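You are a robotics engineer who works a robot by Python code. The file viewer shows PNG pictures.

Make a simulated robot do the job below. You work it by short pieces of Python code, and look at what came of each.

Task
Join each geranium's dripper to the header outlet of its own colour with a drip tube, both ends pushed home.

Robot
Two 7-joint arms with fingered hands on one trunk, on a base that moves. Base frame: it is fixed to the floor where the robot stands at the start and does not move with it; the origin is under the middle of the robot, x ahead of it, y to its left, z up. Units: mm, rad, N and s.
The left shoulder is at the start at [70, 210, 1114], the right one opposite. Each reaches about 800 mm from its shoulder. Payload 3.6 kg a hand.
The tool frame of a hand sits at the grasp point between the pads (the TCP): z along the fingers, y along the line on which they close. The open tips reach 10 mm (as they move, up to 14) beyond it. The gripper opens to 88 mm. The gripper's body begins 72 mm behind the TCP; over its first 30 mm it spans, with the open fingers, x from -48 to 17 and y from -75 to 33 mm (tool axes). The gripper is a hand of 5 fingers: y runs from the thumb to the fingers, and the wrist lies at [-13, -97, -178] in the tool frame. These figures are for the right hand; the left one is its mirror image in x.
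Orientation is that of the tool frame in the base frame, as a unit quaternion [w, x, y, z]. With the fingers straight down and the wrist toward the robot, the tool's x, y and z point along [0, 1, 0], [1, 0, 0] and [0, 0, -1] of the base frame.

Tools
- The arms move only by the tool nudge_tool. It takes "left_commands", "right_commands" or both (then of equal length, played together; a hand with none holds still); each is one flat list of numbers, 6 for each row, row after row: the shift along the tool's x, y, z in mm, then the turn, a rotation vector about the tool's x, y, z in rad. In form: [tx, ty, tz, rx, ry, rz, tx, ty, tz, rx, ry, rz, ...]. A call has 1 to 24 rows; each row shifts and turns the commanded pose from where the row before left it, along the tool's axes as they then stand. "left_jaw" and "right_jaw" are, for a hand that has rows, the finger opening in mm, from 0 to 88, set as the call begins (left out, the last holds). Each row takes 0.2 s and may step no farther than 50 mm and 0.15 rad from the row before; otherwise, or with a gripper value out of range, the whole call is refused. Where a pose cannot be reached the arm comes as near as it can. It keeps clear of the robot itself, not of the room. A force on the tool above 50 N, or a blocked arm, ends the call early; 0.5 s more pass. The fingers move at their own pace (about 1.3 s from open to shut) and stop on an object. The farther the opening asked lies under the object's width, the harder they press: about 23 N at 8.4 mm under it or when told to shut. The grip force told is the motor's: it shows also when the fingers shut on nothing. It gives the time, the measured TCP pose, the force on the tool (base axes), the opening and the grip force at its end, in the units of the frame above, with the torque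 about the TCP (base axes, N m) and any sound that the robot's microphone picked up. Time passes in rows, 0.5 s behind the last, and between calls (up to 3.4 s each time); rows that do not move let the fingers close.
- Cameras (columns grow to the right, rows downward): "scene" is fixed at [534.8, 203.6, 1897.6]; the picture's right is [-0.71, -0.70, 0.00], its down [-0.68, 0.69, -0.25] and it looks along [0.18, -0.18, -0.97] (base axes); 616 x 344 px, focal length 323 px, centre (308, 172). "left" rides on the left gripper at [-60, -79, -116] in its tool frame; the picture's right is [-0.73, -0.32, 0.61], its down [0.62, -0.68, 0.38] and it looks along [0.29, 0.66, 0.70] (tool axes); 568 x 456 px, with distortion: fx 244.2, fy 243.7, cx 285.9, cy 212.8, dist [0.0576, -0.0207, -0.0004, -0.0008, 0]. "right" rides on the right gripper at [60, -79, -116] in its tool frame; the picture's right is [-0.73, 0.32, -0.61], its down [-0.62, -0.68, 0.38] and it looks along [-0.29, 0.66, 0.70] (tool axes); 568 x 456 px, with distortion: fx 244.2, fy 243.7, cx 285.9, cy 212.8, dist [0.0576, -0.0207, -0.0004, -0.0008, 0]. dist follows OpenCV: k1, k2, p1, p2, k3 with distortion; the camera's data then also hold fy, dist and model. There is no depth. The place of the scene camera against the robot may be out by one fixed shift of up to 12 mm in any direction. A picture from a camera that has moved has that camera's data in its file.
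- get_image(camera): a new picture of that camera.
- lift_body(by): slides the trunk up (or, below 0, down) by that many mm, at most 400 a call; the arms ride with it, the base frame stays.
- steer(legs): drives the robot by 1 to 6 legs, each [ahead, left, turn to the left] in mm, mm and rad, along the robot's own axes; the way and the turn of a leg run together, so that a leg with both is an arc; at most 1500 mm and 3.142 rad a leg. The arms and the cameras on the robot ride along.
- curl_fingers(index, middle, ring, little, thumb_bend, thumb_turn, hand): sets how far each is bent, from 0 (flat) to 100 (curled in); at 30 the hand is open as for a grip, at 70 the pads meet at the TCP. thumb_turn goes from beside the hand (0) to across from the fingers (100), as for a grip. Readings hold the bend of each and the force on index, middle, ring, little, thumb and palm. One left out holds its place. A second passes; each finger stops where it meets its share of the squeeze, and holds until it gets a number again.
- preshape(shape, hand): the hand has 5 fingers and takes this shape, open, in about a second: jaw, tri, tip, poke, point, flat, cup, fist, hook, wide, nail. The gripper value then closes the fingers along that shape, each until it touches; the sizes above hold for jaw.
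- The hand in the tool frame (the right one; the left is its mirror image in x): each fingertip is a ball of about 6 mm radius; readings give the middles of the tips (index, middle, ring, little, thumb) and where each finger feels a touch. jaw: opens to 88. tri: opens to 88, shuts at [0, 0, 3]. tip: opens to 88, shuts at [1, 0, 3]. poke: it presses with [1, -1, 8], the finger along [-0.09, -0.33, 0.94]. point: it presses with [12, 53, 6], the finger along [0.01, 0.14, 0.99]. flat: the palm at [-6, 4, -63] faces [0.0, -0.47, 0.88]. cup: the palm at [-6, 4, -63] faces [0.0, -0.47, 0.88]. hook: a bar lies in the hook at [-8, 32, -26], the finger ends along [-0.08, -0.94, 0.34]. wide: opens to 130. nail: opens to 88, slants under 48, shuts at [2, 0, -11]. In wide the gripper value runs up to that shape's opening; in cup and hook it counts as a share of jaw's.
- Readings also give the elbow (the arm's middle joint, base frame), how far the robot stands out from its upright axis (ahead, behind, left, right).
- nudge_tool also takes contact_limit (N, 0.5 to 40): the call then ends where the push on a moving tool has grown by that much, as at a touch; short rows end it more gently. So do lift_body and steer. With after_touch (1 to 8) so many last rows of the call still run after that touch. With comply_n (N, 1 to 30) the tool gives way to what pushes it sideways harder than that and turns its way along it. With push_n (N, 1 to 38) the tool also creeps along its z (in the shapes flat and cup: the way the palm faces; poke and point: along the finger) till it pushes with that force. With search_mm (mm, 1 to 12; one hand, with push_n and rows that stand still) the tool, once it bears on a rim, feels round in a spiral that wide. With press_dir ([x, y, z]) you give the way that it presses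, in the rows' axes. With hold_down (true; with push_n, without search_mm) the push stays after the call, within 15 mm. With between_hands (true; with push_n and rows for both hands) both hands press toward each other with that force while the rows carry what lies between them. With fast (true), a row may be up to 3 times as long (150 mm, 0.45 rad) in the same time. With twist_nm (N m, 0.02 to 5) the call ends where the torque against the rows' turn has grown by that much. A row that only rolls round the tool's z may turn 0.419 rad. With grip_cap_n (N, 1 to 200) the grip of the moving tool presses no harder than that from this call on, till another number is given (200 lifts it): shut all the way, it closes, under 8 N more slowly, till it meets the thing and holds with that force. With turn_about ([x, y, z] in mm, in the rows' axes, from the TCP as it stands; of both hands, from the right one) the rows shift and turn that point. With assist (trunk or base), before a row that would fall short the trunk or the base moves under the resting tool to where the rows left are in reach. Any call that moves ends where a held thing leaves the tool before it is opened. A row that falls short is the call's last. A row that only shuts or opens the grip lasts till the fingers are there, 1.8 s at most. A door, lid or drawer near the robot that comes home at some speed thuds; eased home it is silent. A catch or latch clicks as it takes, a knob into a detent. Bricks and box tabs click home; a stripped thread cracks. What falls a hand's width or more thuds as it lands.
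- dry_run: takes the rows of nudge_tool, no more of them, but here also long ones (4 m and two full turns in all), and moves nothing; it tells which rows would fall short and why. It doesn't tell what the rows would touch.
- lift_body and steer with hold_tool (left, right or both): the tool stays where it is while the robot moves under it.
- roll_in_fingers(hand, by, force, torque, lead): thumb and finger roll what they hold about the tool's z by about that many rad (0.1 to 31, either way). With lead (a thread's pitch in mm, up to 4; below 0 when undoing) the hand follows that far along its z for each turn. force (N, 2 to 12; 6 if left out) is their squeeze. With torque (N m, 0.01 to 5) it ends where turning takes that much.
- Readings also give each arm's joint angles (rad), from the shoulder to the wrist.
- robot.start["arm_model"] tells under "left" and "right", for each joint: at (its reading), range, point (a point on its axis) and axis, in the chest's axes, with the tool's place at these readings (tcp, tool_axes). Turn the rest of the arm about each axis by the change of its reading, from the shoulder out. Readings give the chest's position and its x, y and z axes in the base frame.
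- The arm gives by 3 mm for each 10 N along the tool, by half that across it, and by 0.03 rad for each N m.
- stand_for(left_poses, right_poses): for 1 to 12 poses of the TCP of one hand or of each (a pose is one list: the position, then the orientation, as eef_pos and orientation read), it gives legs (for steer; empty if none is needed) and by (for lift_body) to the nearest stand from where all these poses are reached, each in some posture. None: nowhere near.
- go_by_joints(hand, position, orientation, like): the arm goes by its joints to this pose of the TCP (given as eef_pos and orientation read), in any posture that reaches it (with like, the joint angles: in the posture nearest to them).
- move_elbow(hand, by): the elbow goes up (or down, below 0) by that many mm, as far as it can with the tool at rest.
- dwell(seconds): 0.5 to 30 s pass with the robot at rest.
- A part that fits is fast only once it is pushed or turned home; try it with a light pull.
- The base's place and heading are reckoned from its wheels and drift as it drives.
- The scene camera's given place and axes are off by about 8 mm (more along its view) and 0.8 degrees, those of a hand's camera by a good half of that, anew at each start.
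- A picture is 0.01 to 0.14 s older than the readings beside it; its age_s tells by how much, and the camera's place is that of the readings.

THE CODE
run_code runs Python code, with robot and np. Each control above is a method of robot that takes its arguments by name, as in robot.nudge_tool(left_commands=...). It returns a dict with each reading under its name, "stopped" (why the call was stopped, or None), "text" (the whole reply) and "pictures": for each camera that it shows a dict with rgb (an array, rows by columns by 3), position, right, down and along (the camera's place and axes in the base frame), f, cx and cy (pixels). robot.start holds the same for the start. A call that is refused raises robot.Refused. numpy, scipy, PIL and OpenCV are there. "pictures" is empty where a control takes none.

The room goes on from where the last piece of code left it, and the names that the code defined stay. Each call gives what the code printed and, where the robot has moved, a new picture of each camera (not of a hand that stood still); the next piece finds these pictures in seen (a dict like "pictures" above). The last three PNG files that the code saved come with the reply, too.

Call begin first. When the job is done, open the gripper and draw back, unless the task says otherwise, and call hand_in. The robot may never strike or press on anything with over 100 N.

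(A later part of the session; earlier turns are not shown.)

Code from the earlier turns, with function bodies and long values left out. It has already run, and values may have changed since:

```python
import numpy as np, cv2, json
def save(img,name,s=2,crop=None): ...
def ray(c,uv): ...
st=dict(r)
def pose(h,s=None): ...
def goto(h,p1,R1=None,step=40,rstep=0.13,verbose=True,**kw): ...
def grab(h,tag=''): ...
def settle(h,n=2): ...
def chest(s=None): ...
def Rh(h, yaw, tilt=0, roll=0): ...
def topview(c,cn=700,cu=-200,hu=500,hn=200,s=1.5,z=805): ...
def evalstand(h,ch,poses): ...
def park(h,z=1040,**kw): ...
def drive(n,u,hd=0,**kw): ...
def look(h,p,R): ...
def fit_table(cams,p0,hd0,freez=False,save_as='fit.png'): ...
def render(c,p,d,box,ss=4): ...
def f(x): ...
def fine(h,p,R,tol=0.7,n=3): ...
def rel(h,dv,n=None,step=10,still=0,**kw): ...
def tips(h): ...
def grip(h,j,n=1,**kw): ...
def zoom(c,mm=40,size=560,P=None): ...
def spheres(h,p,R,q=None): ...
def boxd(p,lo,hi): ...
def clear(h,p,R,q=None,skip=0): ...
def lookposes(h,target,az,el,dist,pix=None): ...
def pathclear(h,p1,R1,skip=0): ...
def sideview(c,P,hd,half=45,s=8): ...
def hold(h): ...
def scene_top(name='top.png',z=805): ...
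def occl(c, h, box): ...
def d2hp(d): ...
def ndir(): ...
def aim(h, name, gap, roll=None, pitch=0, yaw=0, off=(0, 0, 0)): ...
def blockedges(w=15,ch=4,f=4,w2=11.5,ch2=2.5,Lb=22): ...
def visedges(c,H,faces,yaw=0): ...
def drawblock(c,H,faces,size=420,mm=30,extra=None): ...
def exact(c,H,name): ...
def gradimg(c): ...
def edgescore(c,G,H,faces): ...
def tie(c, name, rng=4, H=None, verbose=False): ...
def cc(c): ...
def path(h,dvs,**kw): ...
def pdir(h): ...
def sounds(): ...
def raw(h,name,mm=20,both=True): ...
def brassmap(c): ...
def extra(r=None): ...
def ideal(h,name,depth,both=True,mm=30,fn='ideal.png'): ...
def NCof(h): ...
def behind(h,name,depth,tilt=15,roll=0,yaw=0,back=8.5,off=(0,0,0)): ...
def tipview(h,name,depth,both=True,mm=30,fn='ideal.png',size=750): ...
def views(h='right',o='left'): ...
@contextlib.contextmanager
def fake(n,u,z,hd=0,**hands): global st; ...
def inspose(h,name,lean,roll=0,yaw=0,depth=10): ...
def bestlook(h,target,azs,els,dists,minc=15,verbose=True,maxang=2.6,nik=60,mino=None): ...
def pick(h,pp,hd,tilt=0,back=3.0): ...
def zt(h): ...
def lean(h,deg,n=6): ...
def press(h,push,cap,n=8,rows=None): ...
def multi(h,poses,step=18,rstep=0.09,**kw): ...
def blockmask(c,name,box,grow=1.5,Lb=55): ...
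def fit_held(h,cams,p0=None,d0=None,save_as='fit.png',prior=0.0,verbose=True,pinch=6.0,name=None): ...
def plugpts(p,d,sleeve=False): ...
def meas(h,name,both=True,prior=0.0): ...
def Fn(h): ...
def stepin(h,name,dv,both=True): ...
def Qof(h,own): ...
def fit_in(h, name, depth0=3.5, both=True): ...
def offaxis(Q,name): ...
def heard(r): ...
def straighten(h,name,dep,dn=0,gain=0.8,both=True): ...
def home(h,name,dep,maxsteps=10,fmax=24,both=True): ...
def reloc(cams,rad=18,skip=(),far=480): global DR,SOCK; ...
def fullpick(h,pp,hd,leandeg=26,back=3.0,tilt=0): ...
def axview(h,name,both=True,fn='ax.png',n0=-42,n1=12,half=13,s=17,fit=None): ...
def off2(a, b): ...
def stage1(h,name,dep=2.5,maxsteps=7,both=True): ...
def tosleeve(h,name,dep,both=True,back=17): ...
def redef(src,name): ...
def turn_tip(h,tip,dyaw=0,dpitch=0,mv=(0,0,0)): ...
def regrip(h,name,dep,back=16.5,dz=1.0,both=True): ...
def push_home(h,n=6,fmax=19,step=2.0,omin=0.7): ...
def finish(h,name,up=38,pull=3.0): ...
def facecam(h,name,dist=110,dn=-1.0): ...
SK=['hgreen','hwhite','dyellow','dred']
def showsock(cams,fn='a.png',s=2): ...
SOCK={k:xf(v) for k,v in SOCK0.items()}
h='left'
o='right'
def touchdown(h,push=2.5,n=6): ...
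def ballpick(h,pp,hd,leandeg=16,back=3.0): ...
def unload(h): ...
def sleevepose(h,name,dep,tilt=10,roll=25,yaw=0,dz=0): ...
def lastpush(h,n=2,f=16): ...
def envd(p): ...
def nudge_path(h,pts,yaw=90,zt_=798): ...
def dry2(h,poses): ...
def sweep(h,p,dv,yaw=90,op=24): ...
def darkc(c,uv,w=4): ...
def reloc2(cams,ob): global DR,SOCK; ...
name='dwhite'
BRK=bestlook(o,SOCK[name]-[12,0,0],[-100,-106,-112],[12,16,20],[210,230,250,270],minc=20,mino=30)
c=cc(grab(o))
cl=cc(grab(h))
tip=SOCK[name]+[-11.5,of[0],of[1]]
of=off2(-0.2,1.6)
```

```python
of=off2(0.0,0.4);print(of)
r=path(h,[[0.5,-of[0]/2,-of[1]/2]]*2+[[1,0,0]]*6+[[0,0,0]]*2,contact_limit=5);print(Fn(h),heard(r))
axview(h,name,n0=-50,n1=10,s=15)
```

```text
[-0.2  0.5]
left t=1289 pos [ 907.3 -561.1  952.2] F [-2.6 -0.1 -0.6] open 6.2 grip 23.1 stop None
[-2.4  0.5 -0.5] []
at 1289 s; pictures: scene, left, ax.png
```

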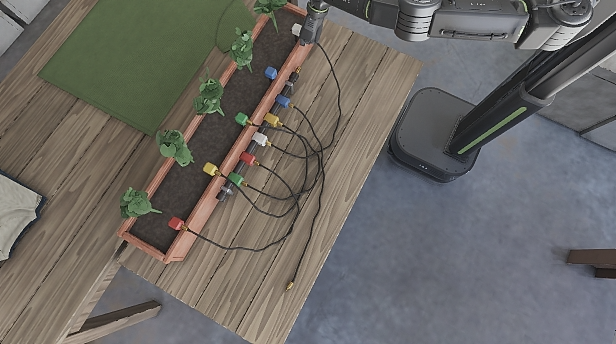

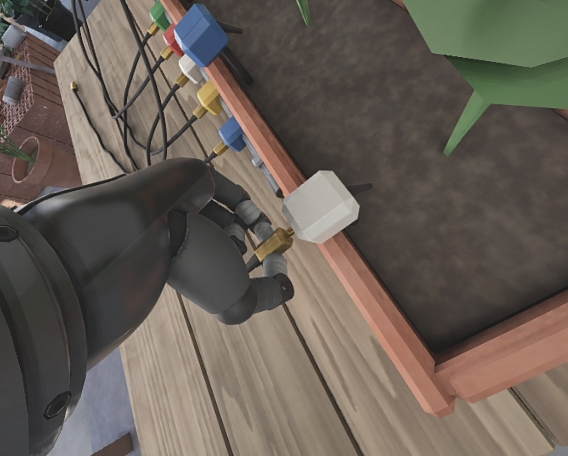

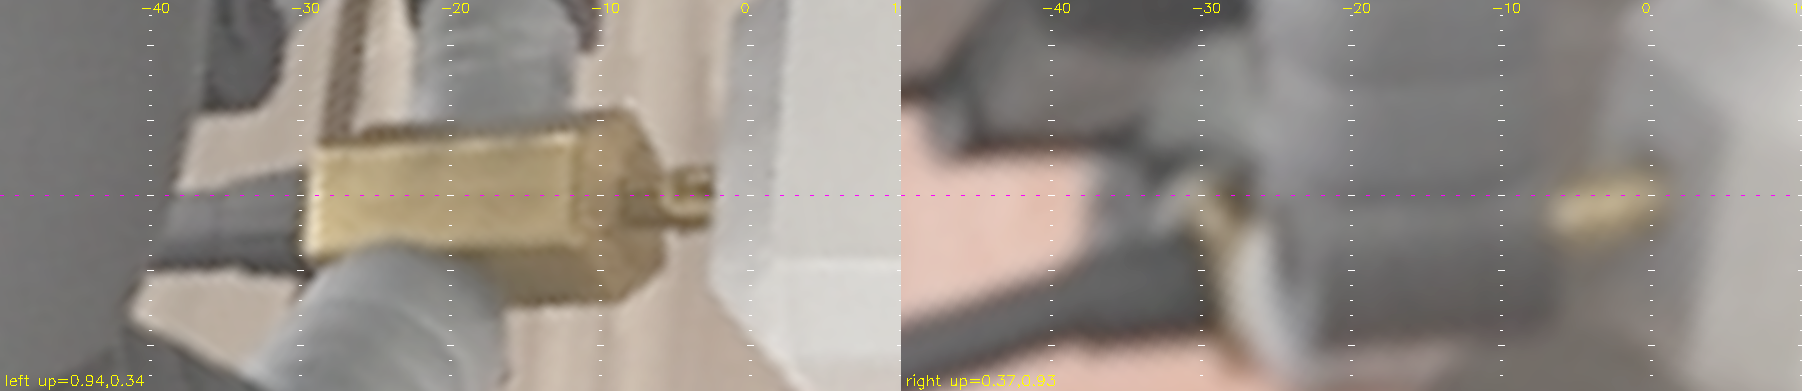

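```python
st.pop(h+'_mean force',None)
r=path(h,[[0.4,0.1,1.2]]*2+[[0,0,0]]*2);print(Fn(h),heard(r))
dep=stage1(h,name,3.0,maxsteps=4)
axview(h,name,n0=-50,n1=10,s=15)
```

```text
left t=1290 pos [ 907.7 -561.6  954.6] F [-4.5  0.8 -1. ] open 6.2 grip 23.1 stop None
[-3.5  0.9 -1.6] []
in hole: depth 1.0 heading -0.3 pitch 9.6 pinch at -2.1 off [ 0.2 -0.3 -1.1] cost 100
left t=1291 pos [ 908.  -561.8  956.3] F [-6.2 -0.1 -2.6] open 6.2 grip 23.0 stop None
   moved [ 0.8 -0.1  2. ] F [-5.7  0.2 -2.2] []
in hole: depth 2.4 heading 1.5 pitch 2.7 pinch at -3.1 off [ 0.1  0.8 -2.9] cost 118
left t=1292 pos [ 908.6 -562.   956.7] F [-6.6  0.4 -2.4] open 6.2 grip 22.8 stop None
   moved [2.  0.5 1. ] F [-5.5 -0.5 -2.1] []
in hole: depth 3.2 heading -0.1 pitch 1.9 pinch at -2.3 off [ 0.   0.1 -1.1] cost 112
left t=1293 pos [ 911.7 -561.9  957.5] F [-10.1   0.1  -3.2] open 6.2 grip 23.0 stop None
   moved [ 2.  -0.   0.7] F [-9.3  1.2 -2.8] []
in hole: depth 4.0 heading 0.1 pitch -1.7 pinch at -1.6 off [-0.   0.1 -0.8] cost 132
left t=1294 pos [ 912.9 -561.   958.7] F [-12.6  -0.6  -2.2] open 6.2 grip 22.5 stop None
   moved [ 2.   0.  -0.6] F [-11.9   0.8  -2.2] []
at 1294 s; pictures: scene, left, fit.png, ax.png
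```

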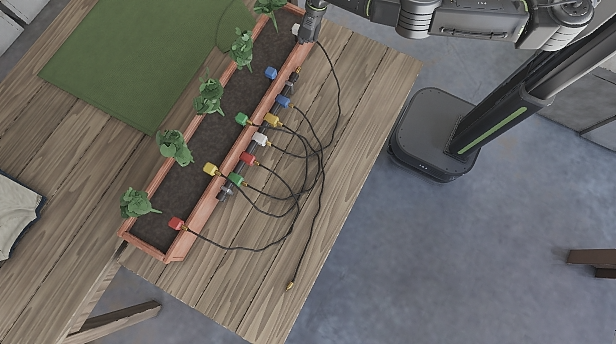

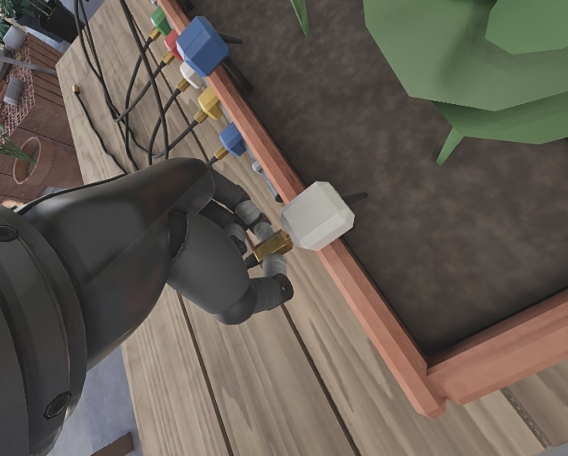

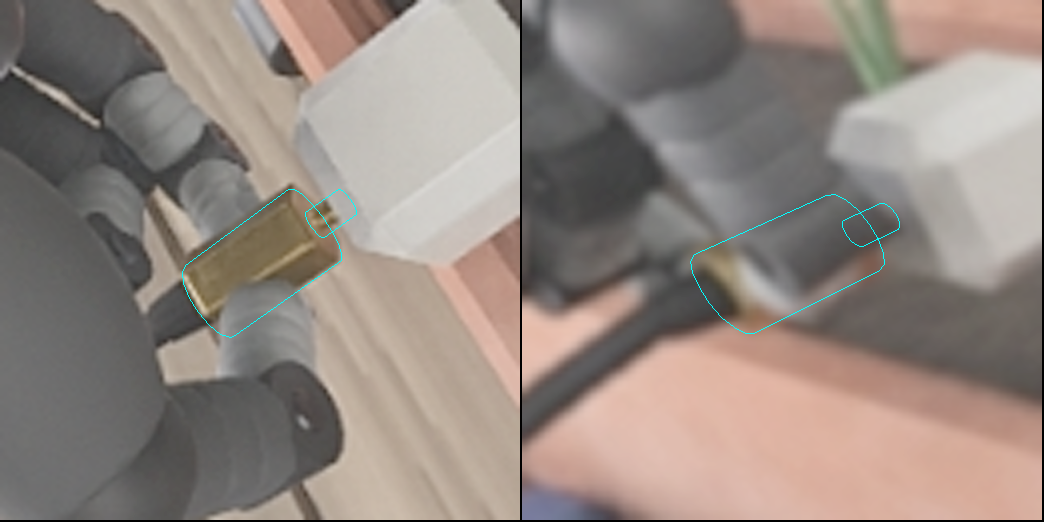

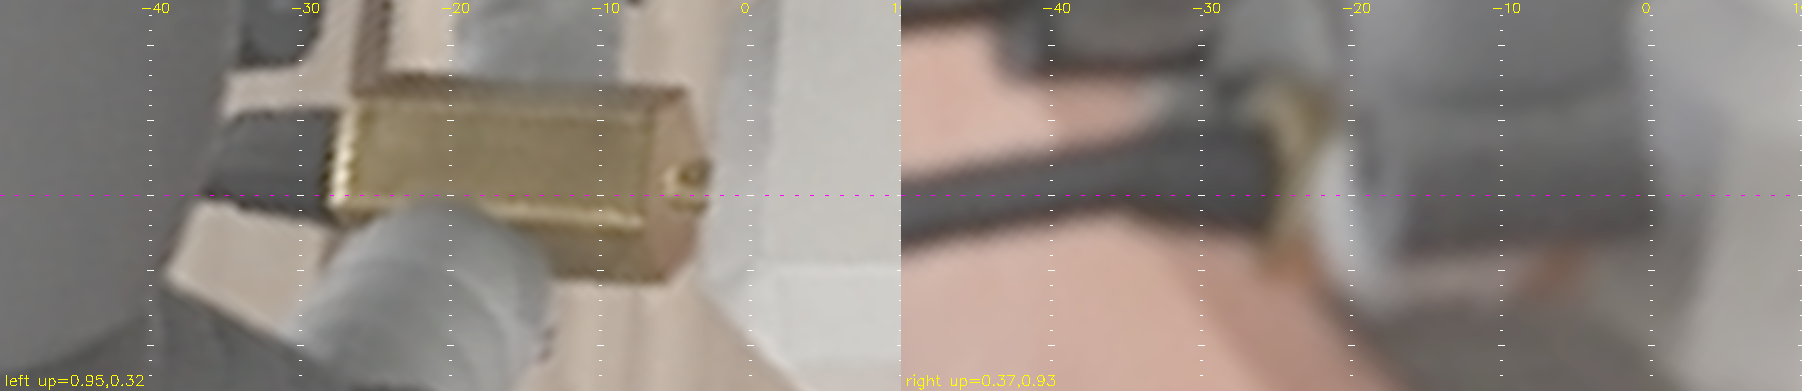

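```python
of=off2(1.6,0.8);print(of)
st.pop(h+'_mean force',None)
r=path(h,[[0.6,-of[0]/2,-of[1]/2]]*2+[[0,0,0]]*2);print(Fn(h),heard(r))
st.pop(h+'_mean force',None)
r=path(h,[[1,0,0]]*2+[[0,0,0]]*2);print(Fn(h),heard(r))
axview(h,name,n0=-50,n1=10,s=15)
```

```text
[1.6 0.2]
left t=1294 pos [ 914.5 -562.2  957.5] F [-12.8   1.   -2.7] open 6.2 grip 22.6 stop None
[-12.7   1.6  -2.6] []
left t=1295 pos [ 917.3 -561.9  957.6] F [-8.8  1.  -1. ] open 5.1 grip 23.2 stop None
[-9.   1.1 -2.1] []
at 1295 s; pictures: scene, left, ax.png
```

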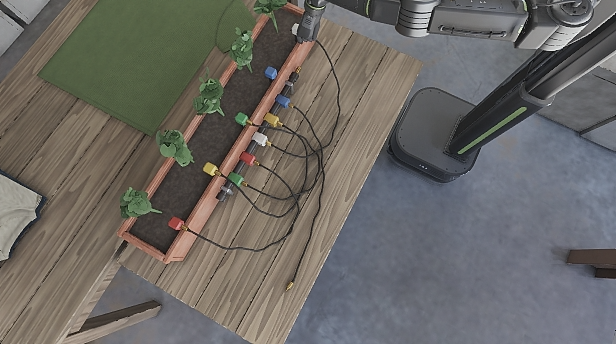

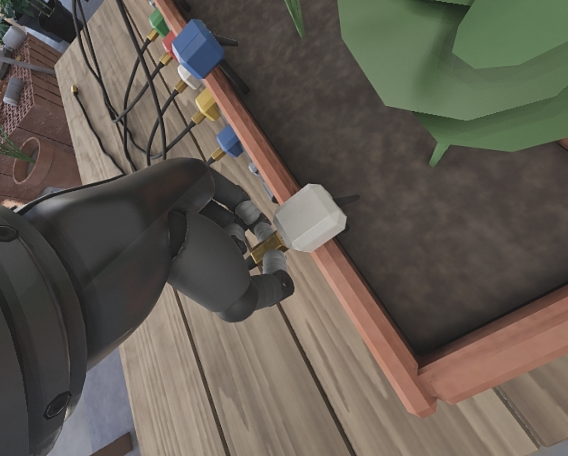

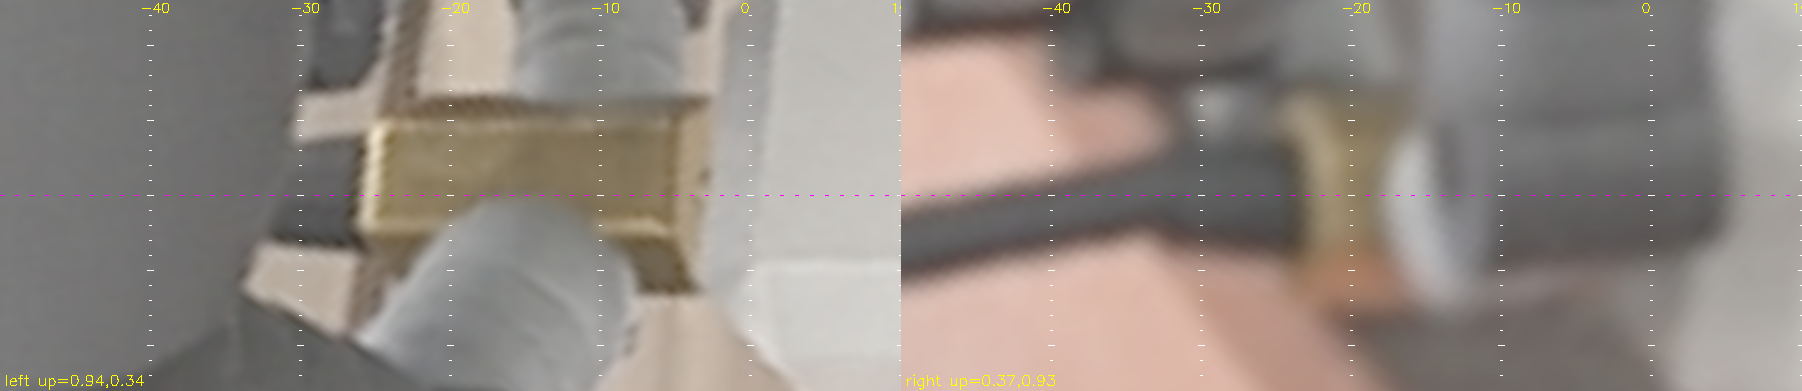

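```python
unload(h)
grip(h,17,n=1,grip_cap_n=200)
ps,Rs=sleevepose(h,name,6,10,20)
print(ps,pose(h)[0])
goto(h,ps,Rs,step=6,rstep=0.05);settle(h,3)
axview(h,name,n0=-48,n1=6)
```

```text
left t=1296 pos [ 916.3 -563.   957.6] F [-1.8  0.2 -1.4] open 5.2 grip 23.1 stop None
left t=1298 pos [ 915.7 -563.3  957.2] F [-1.1 -0.2  0. ] open 16.9 grip 0.2 stop None
   tips [-2.1, 14.0, -10.1] [-2.6, -14.3, -12.4] ff [0.0, 0.0, 0.0, 0.0, 0.1, 0.0]
[ 897.7 -562.2  958.9] [ 915.7 -563.3  957.2]
left t=1299 pos [ 895.2 -559.   960.3] F [ 0.1  0.5 -0.4] open 17.1 grip 0.1 stop None
   err [-2.5  3.2  1.4] rot 0.002
at 1300 s; pictures: scene, left, ax.png
```

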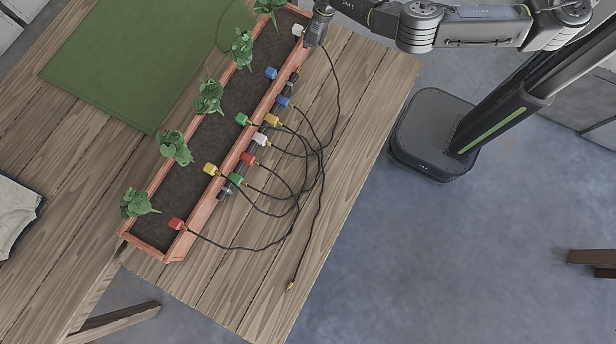

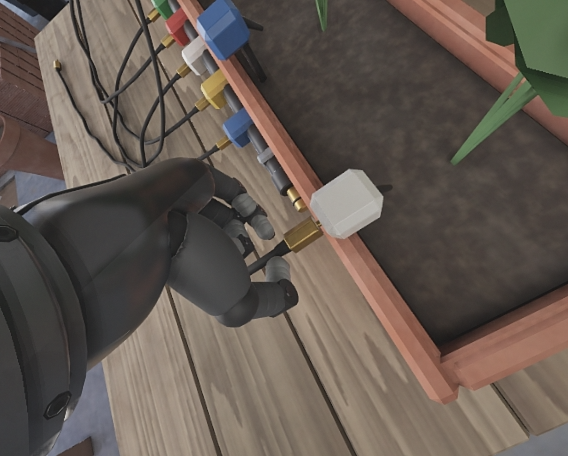

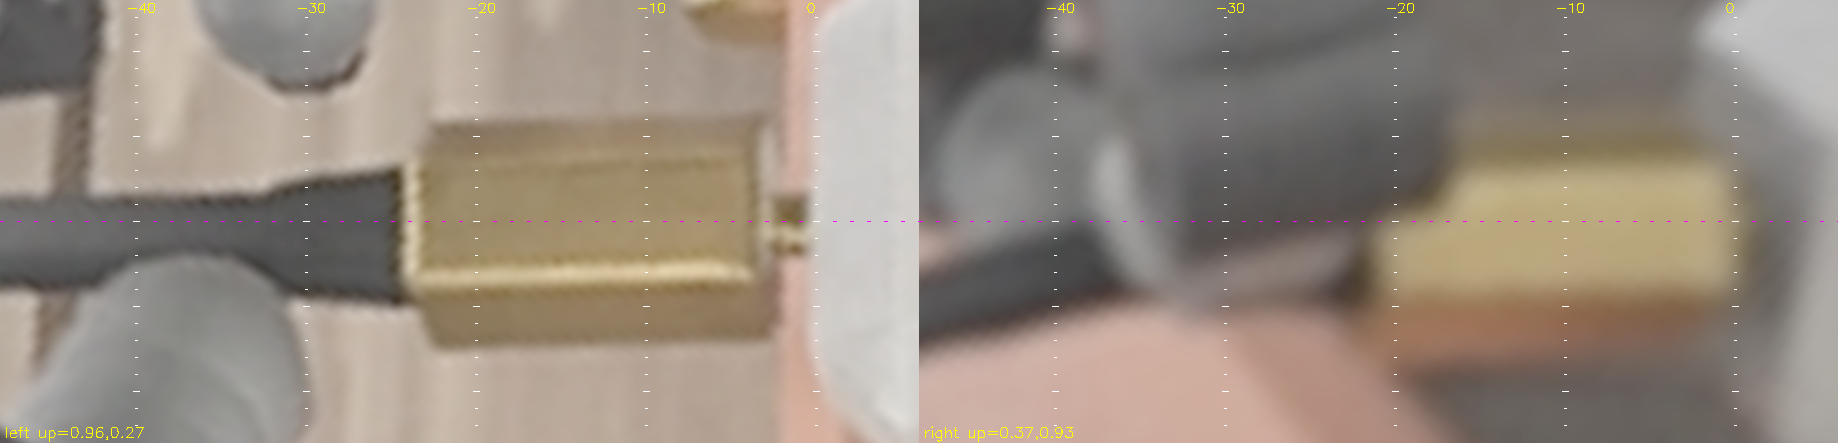

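```python
of=off2(-3.1,-2.0);print(of)
path(h,[[0.4,of[0]/2,of[1]/2]]*2+[[0,0,0]]*3)
axview(h,name,n0=-48,n1=6);a=axview.img
grip(h,0,n=5,grip_cap_n=5);grip(h,0,n=2,grip_cap_n=13);hold(h);print(Fn(h))
axview(h,name,n0=-48,n1=6);save(np.vstack([a,axview.img]),'ax.png',1)
```

```text
[-2.9 -1. ]
left t=1301 pos [ 896.8 -564.9  958.1] F [ 0.3  0.3 -0.4] open 17.1 grip 0.0 stop None
left t=1303 pos [ 896.6 -564.6  958. ] F [-1.2  0.6  0.4] open 3.9 grip 2.9 stop None
   tips [-4.0, 7.7, -10.5] [-1.3, -8.7, -12.4] ff [1.9, 0.0, 0.1, 0.0, 1.0, 0.1]
left t=1304 pos [ 896.5 -564.7  958.1] F [-1.9  0.8 -0.4] open 3.0 grip 6.1 stop None
   tips [-3.4, 7.1, -9.8] [-1.8, -8.0, -11.4] ff [2.5, 0.0, 0.0, 0.0, 1.8, 0.0]
   tips [-3.4, 7.1, -9.8] [-1.8, -8.0, -11.4] ff [2.5, 0.0, 0.0, 0.0, 1.8, 0.0] ['left_touch: [[-4.4, 3.2, -9.6], -, -, -, [-5.5, -4.1, -10.8]]']
[-1.5  0.7 -0.1]
at 1304 s; pictures: scene, left, ax.png
```

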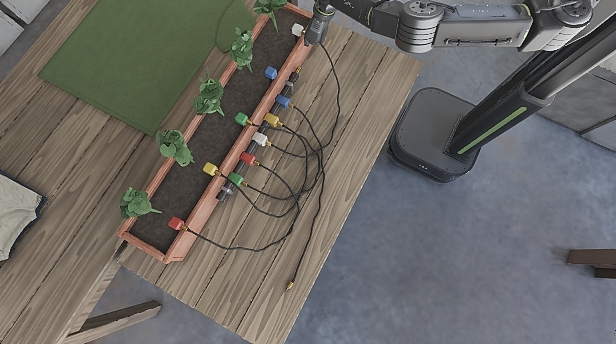

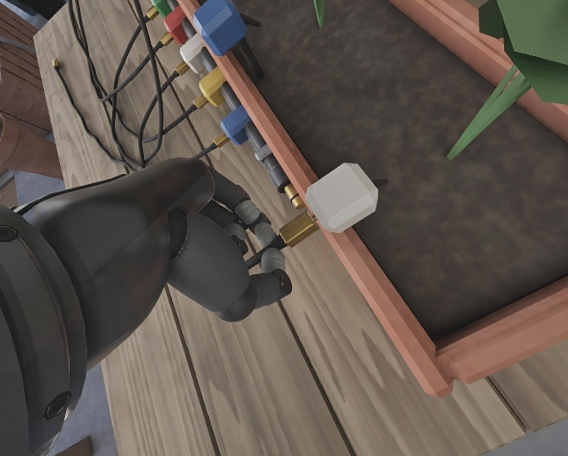

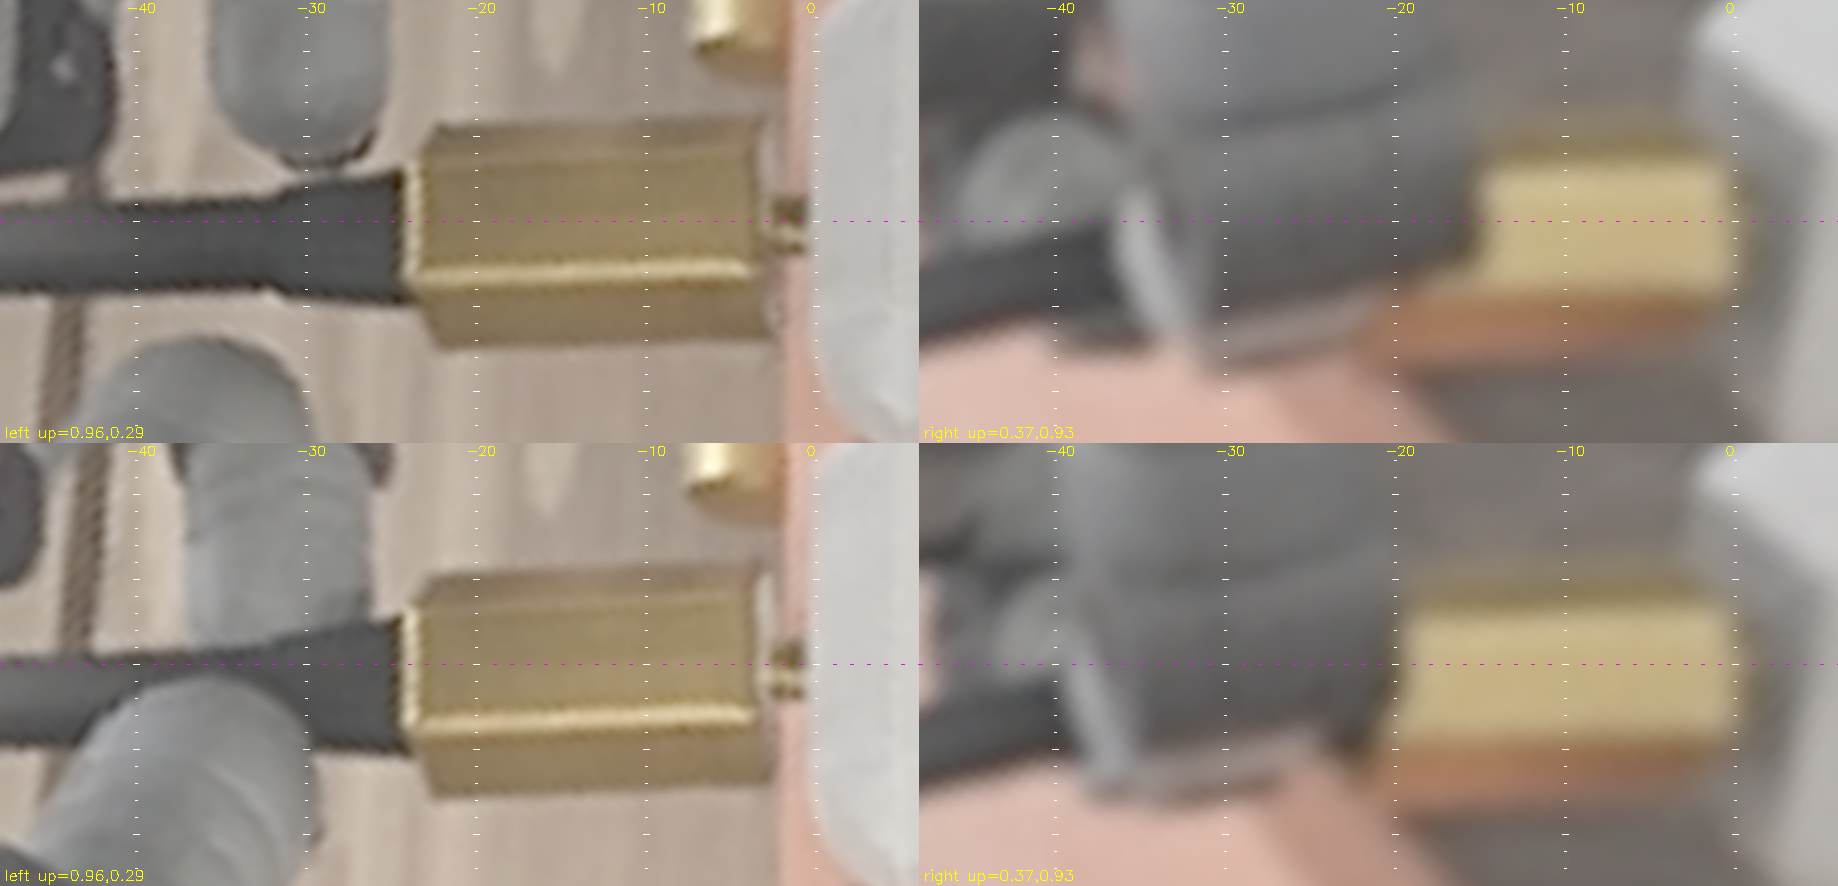

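```python
grip(h,0,n=3,grip_cap_n=13)
of=off2(1.1,1.8);print(of)
path(h,[[0.5,of[0]/2,of[1]/2]]*2+[[0,0,0]]*2)
sn=push_home(h,7);print(sn)
axview(h,name,n0=-48,n1=6)
```

```text
left t=1304 pos [ 896.5 -564.7  958.1] F [-1.7  0.2 -0.1] open 3.0 grip 5.7 stop None
   tips [-3.4, 7.1, -9.8] [-1.8, -8.0, -11.4] ff [2.5, 0.0, 0.0, 0.0, 1.8, 0.1]
[0.6 1.7]
left t=1306 pos [ 896.6 -564.   960.8] F [-5.1 -0.3 -0.9] open 2.6 grip 12.7 stop None
left t=1307 pos [ 897.2 -564.2  960.3] F [-10.5  -0.3   0.2] open 2.9 grip 12.9 stop None
   F [-10.2   0.5  -0.3] []
left t=1308 pos [ 899.7 -563.9  959.7] F [-12.5   1.6  -0.1] open 2.9 grip 12.9 stop None
   F [-12.    0.6  -0. ] []
left t=1308 pos [ 901.4 -563.5  959.7] F [-13.4  -0.   -0.8] open 2.9 grip 13.3 stop None
   F [-12.4   1.2  -0.1] ['heard: snap']
left t=1309 pos [ 901.9 -563.1  960.4] F [-13.6   1.3   0.7] open 2.9 grip 13.1 stop None
   F [-12.9   0.8   0. ] []
True
at 1309 s; pictures: scene, left, ax.png
```

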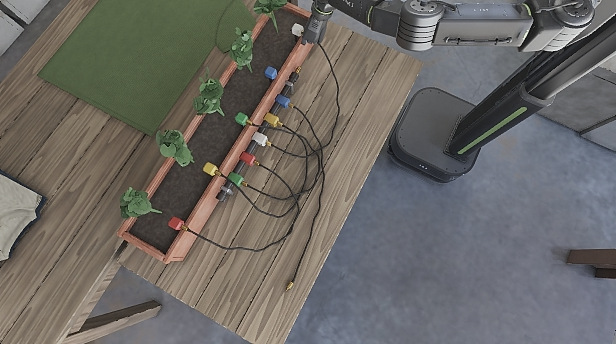

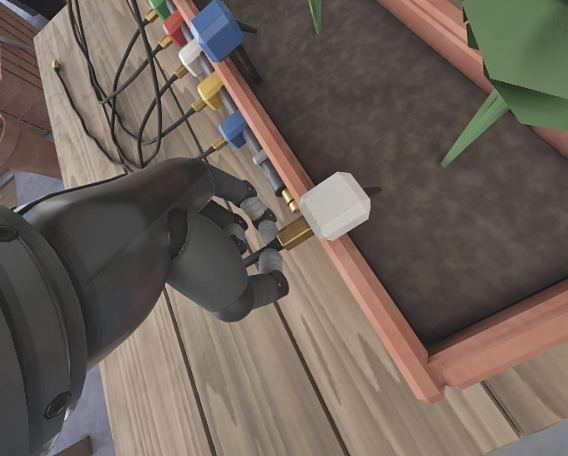

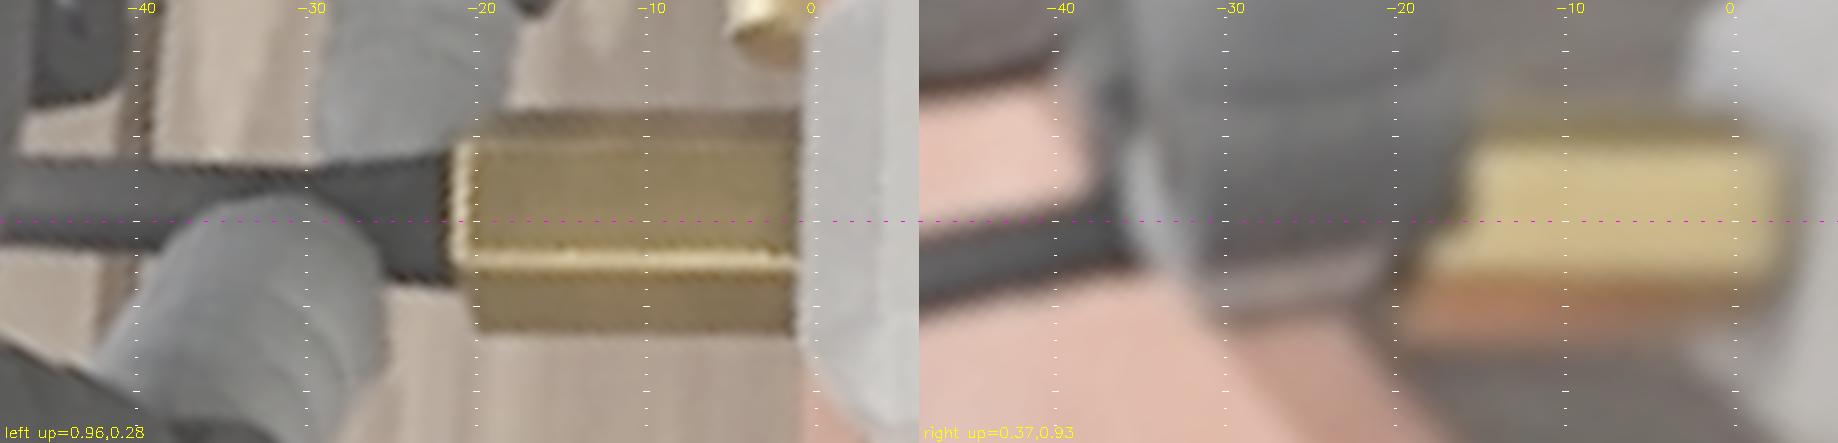

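```python
lastpush(h)
finish(h,name)
```

```text
left t=1310 pos [ 904.1 -563.2  959.6] F [-14.7   0.6  -0.6] open 2.8 grip 12.6 stop None
[-13.9   0.3  -0.8] []
left t=1311 pos [ 904.3 -563.   959.4] F [-20.6  -0.1  -0.6] open 2.7 grip 12.8 stop None
[-19.4   0.6  -0.4] []
left t=1312 pos [ 903.4 -563.7  960. ] F [-7.2  1.8  0.2] open 2.9 grip 12.5 stop None
[-7.8  1.1  0.1] []
left t=1313 pos [ 902.  -563.7  959.5] F [ 3.2 -0.   0.3] open 2.8 grip 13.0 stop None
[2.7 0.7 0.2] []
left t=1314 pos [ 899.9 -562.6  960.7] F [0.2 1.3 0. ] open 27.2 grip 0.0 stop None
   tips [-2.2, 19.1, -10.6] [-2.1, -20.1, -12.5] ff [0.0, 0.0, 0.1, 0.0, 0.1, 0.2]
left t=1315 pos [ 894.9 -564.1  960.9] F [ 0.1 -0.1  0. ] open 26.9 grip 0.0 stop None
at 1315 s; pictures: scene, left, ax.png
```

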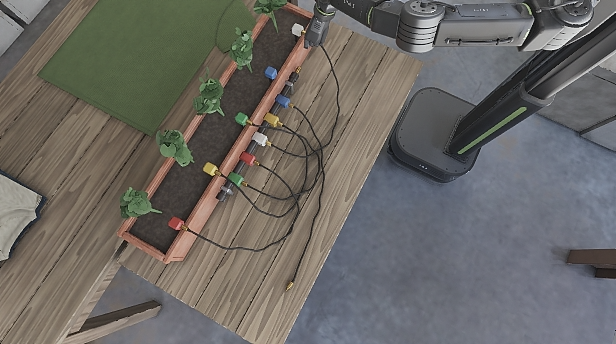

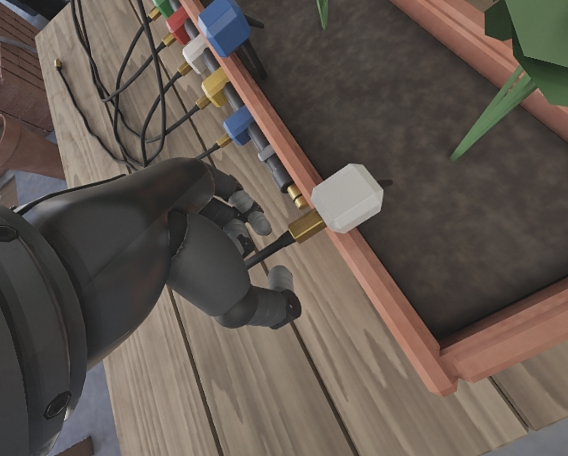

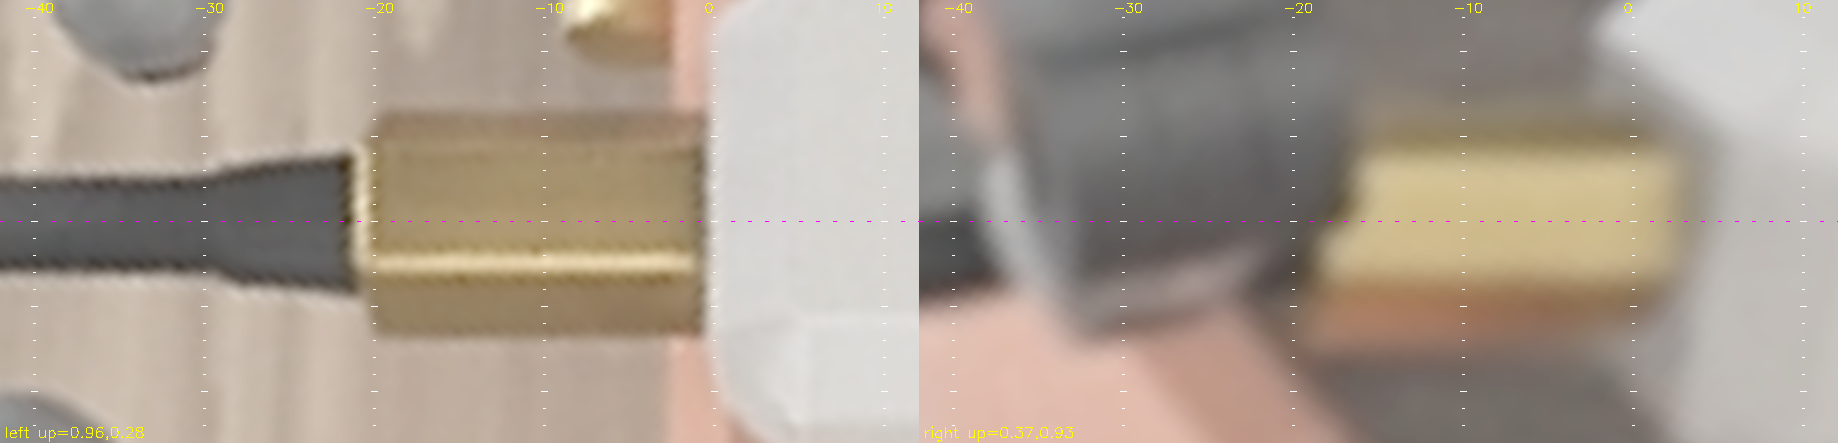

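```python
SK.append(name)
rel(h,[-22,-12,38]);rel(h,[-60,0,30])
c=grab(o);save(c['rgb'],'a.png',2)
goto(o,BRK[0]+[-40,-130,30],BRK[1]);park(o);park(h)
print(st['left_joint angles'],st['right_joint angles'])
```

```text
left t=1317 pos [ 872.2 -575.6  997.8] F [ 0.2  0.3 -0.9] open 26.9 grip 0.0 stop None
left t=1318 pos [ 811.8 -575.6 1027.8] F [-0.3  0.4  0.1] open 26.9 grip 0.1 stop None
right t=1320 pos [ 867.2 -854.4  985.2] F [-0.   0.2  0.8] open 26.9 grip 0.1 stop None
   err [-0.1 -0.9 -1.7] rot 0.006
right t=1323 pos [  739.6 -1094.7  1040.9] F [-0.3  0.4  0. ] open 26.9 grip 0.0 stop None
   err [ 0.1 -0.2  0.9] rot 0.008
left t=1326 pos [ 740.9 -634.6 1038. ] F [-0.3 -0.2  0. ] open 26.9 grip 0.1 stop None
   err [ 0.4 -0.1 -2. ] rot 0.004
[1.81, 1.297, -2.15, 2.232, 0.539, -0.688, 1.648] [1.538, 1.33, -1.836, 2.241, 0.604, -0.742, 1.541]
at 1326 s; pictures: scene, right, left, a.png
```

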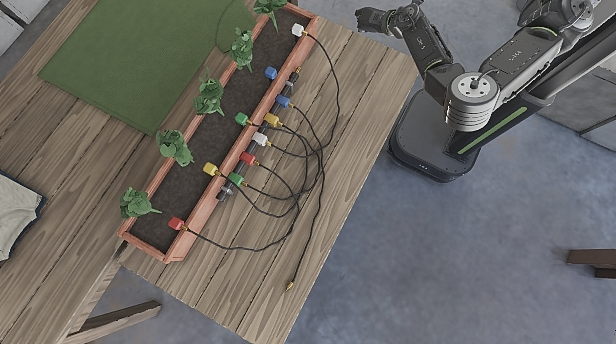

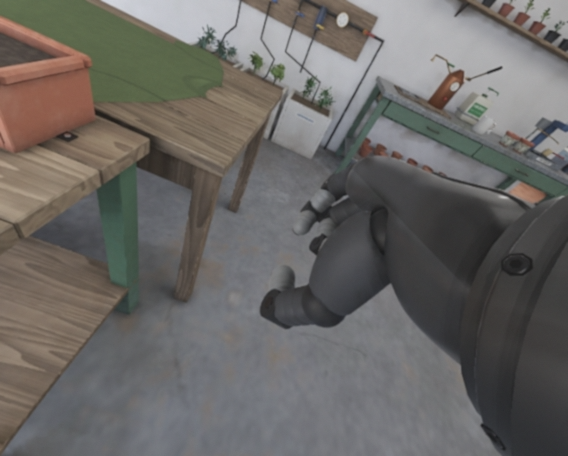

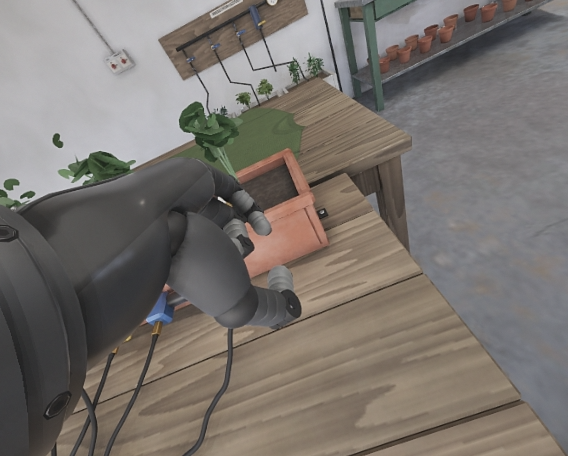

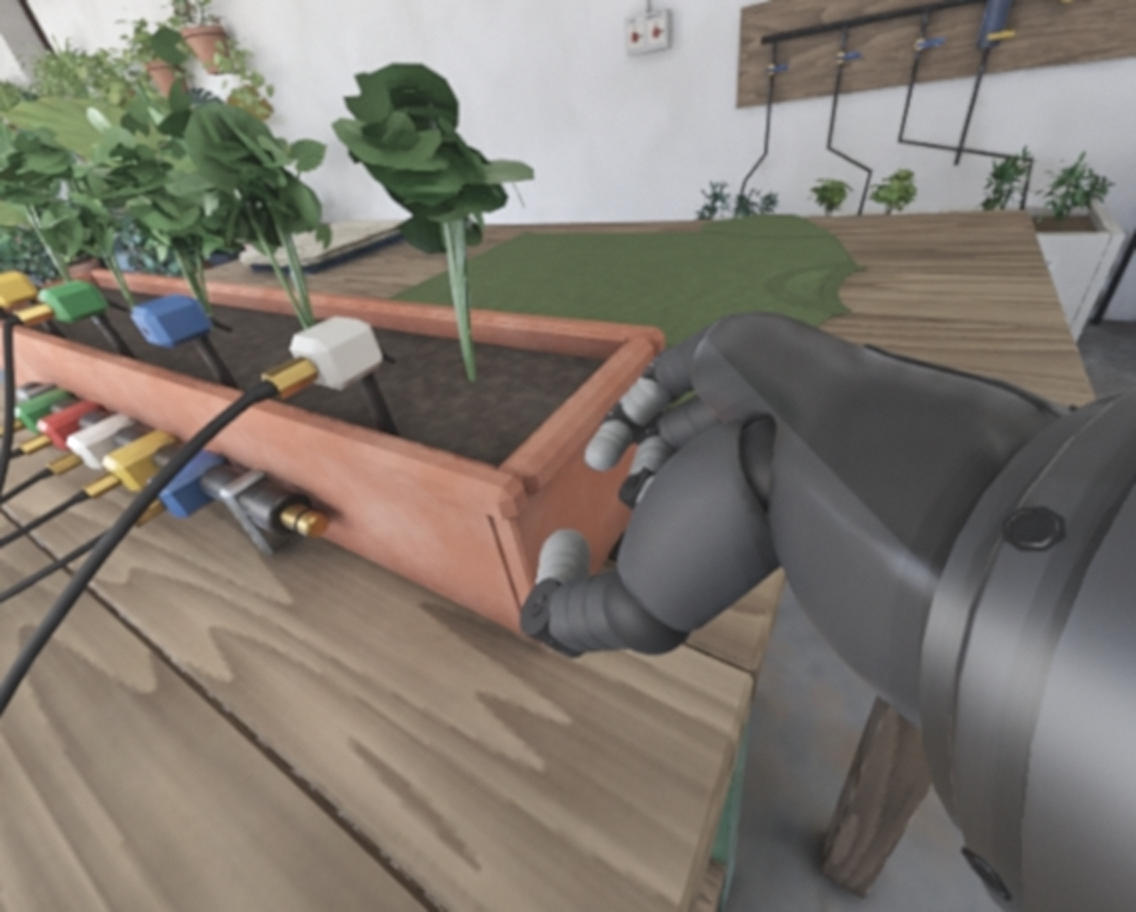

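```python
h,o='right','left'
drive(240,-250,0);drive(240,380,0)
scene_top()
print(pose('left')[0],pose('right')[0],chest()[0])
```

```text
robot [237.122, -274.768, -0.003] None
robot [235.343, 378.65, 0.007] None
[ 725.8  616.8 1038.3] [ 727.2  156.1 1039.6] [ 234.9  381.3 1267.5]
at 1334 s; pictures: scene, right, left, top.png
```

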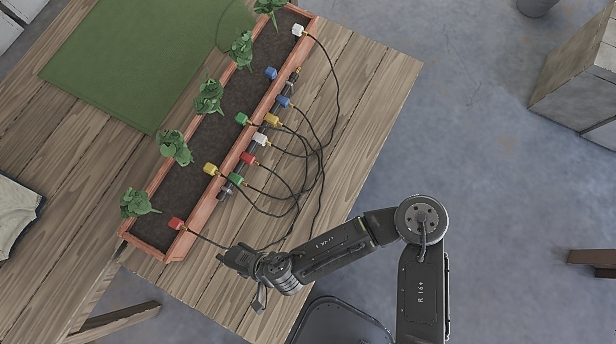

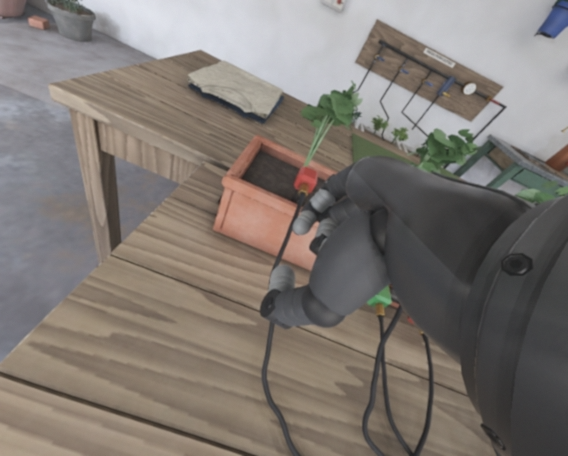

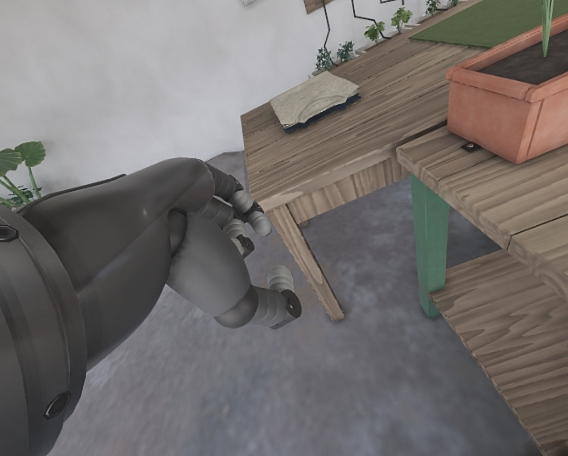

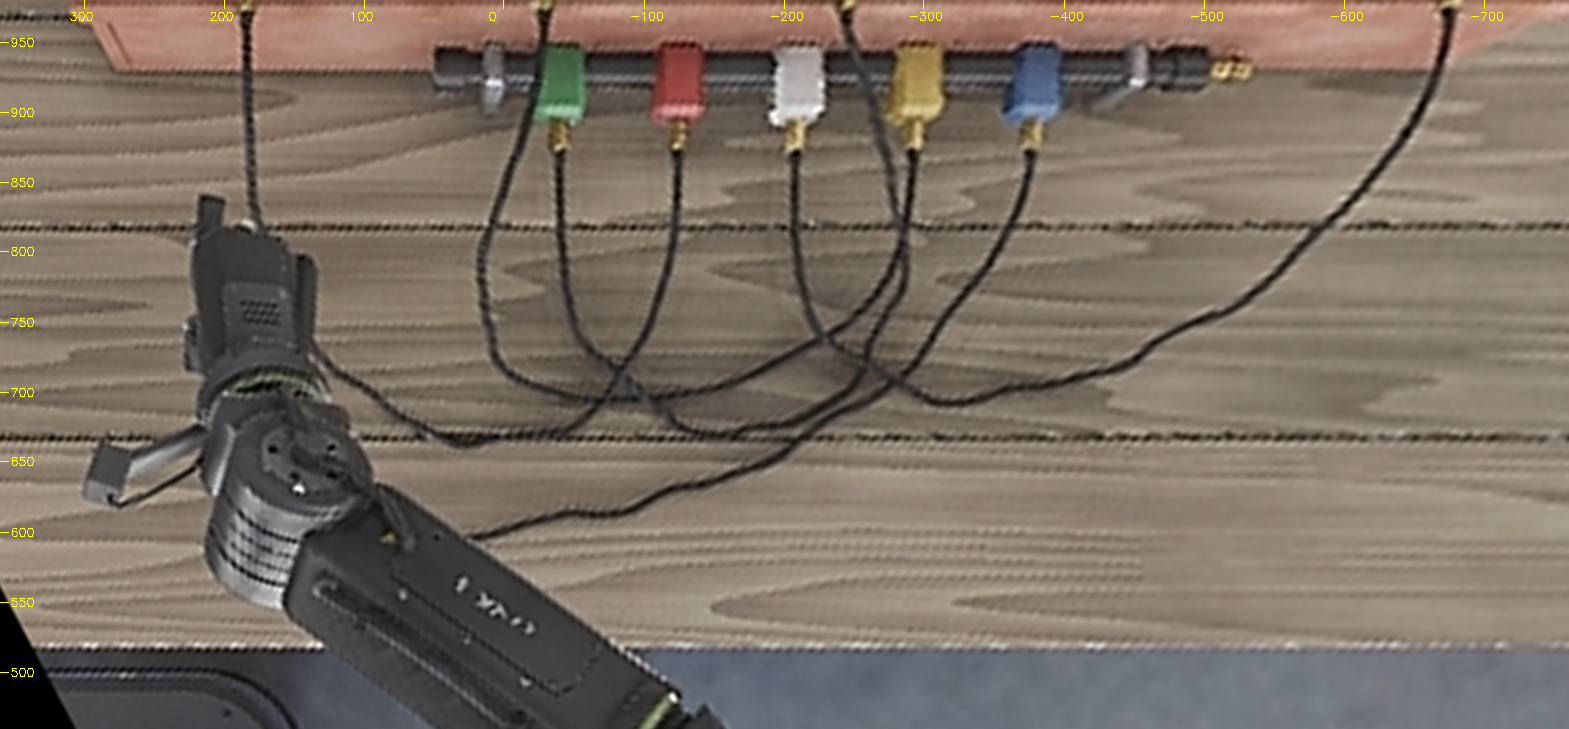

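```python
s=1
pl=np.array([590,160,872.]);Rl=Rh(h,80,15)
Rg=Rh(h,80,0);g=np.array([590,180,795.])
print(dry2(h,[([620,150,960],Rl),(pl,Rl),(g,Rg)]))
print(evalstand(h,chest(),[(pl,Rl),(g,Rg),(g,Rh(h,80,27))]))
print(pathclear(h,pl,Rl))
```

```text
every row is in reach
 0.20  0.29  0.51
[ 53.7 333.4  -0. ]
at 1334 s; pictures: scene
```

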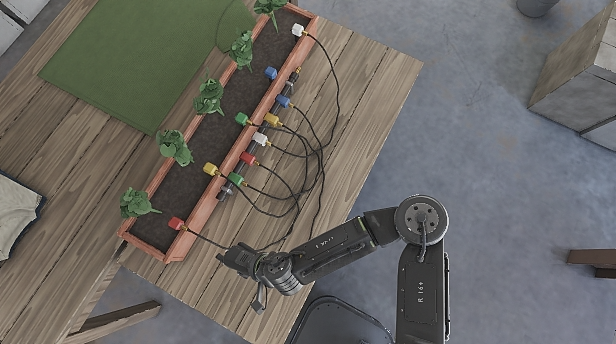

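```python
goto(h,[620,150,960],Rl)
c2=look(h,pl,Rl)
save(topview(cc(c2),590,180,90,70,5,806),'b.png',1)
```

```text
right t=1336 pos [620.9 147.1 960.5] F [0.1 0.1 0. ] open 26.9 grip 0.1 stop None
   err [ 0.9 -2.9  0.5] rot 0.006
at 1338 s; pictures: scene, right, b.png
```

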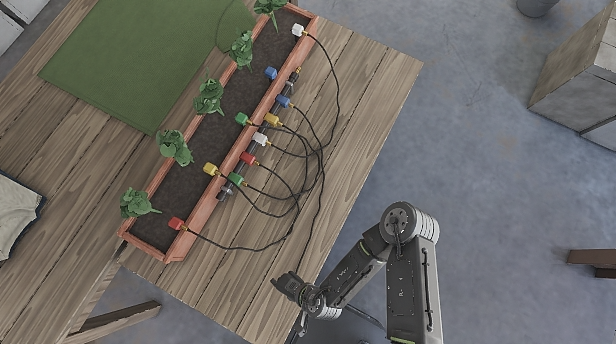

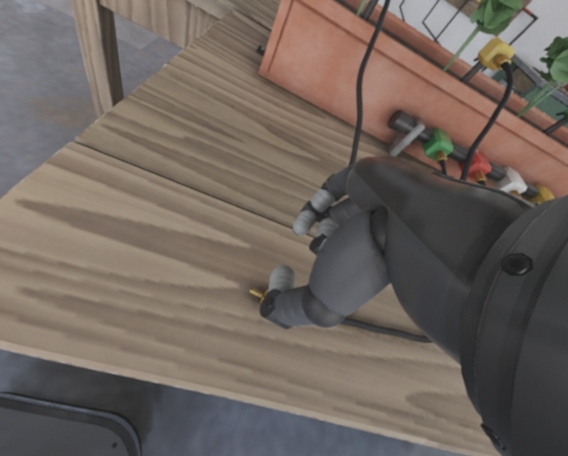

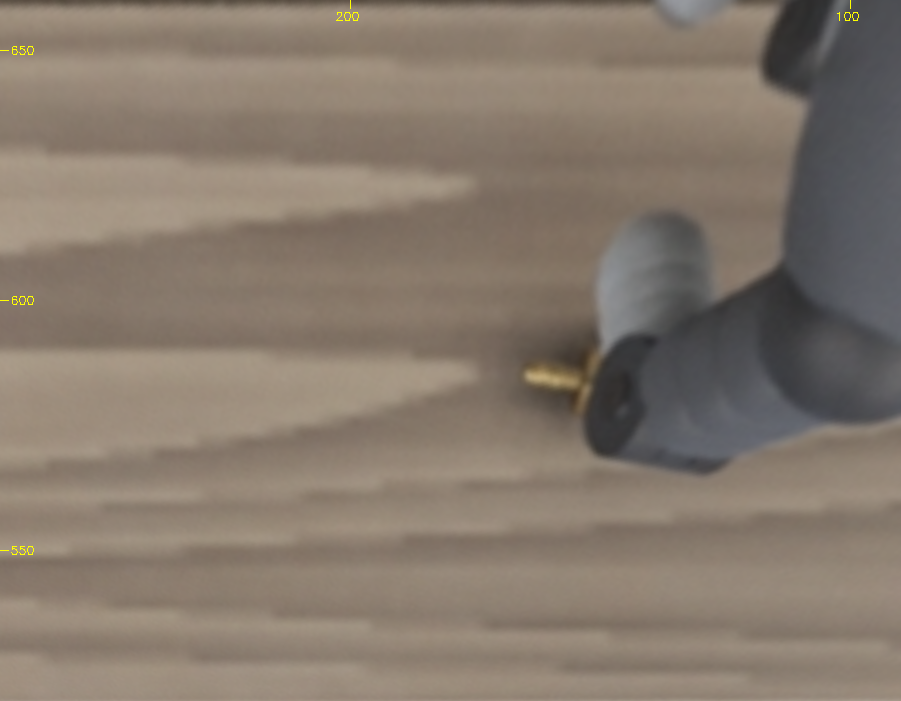

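```python
c2=look(h,[572,118,852],Rh(h,82,15))
pp,hd=fit_table([c2],[583,144,806.4],83)
save(topview(cc(c2),590,140,90,70,5,806),'b.png',1)
Rg=Rh(h,hd,0);g=pp+[0,0,-11]
print(dry2(h,[(g+[0,0,28],Rg),(g,Rg)]),evalstand(h,chest(),[(g,Rg),(g,Rh(h,hd,27))]))
```

```text
plug [581.8 144.4 806.4] heading 80.5 cost 4.7
every row is in reach  0.31  0.51
at 1339 s; pictures: scene, right, fit.png, b.png
```

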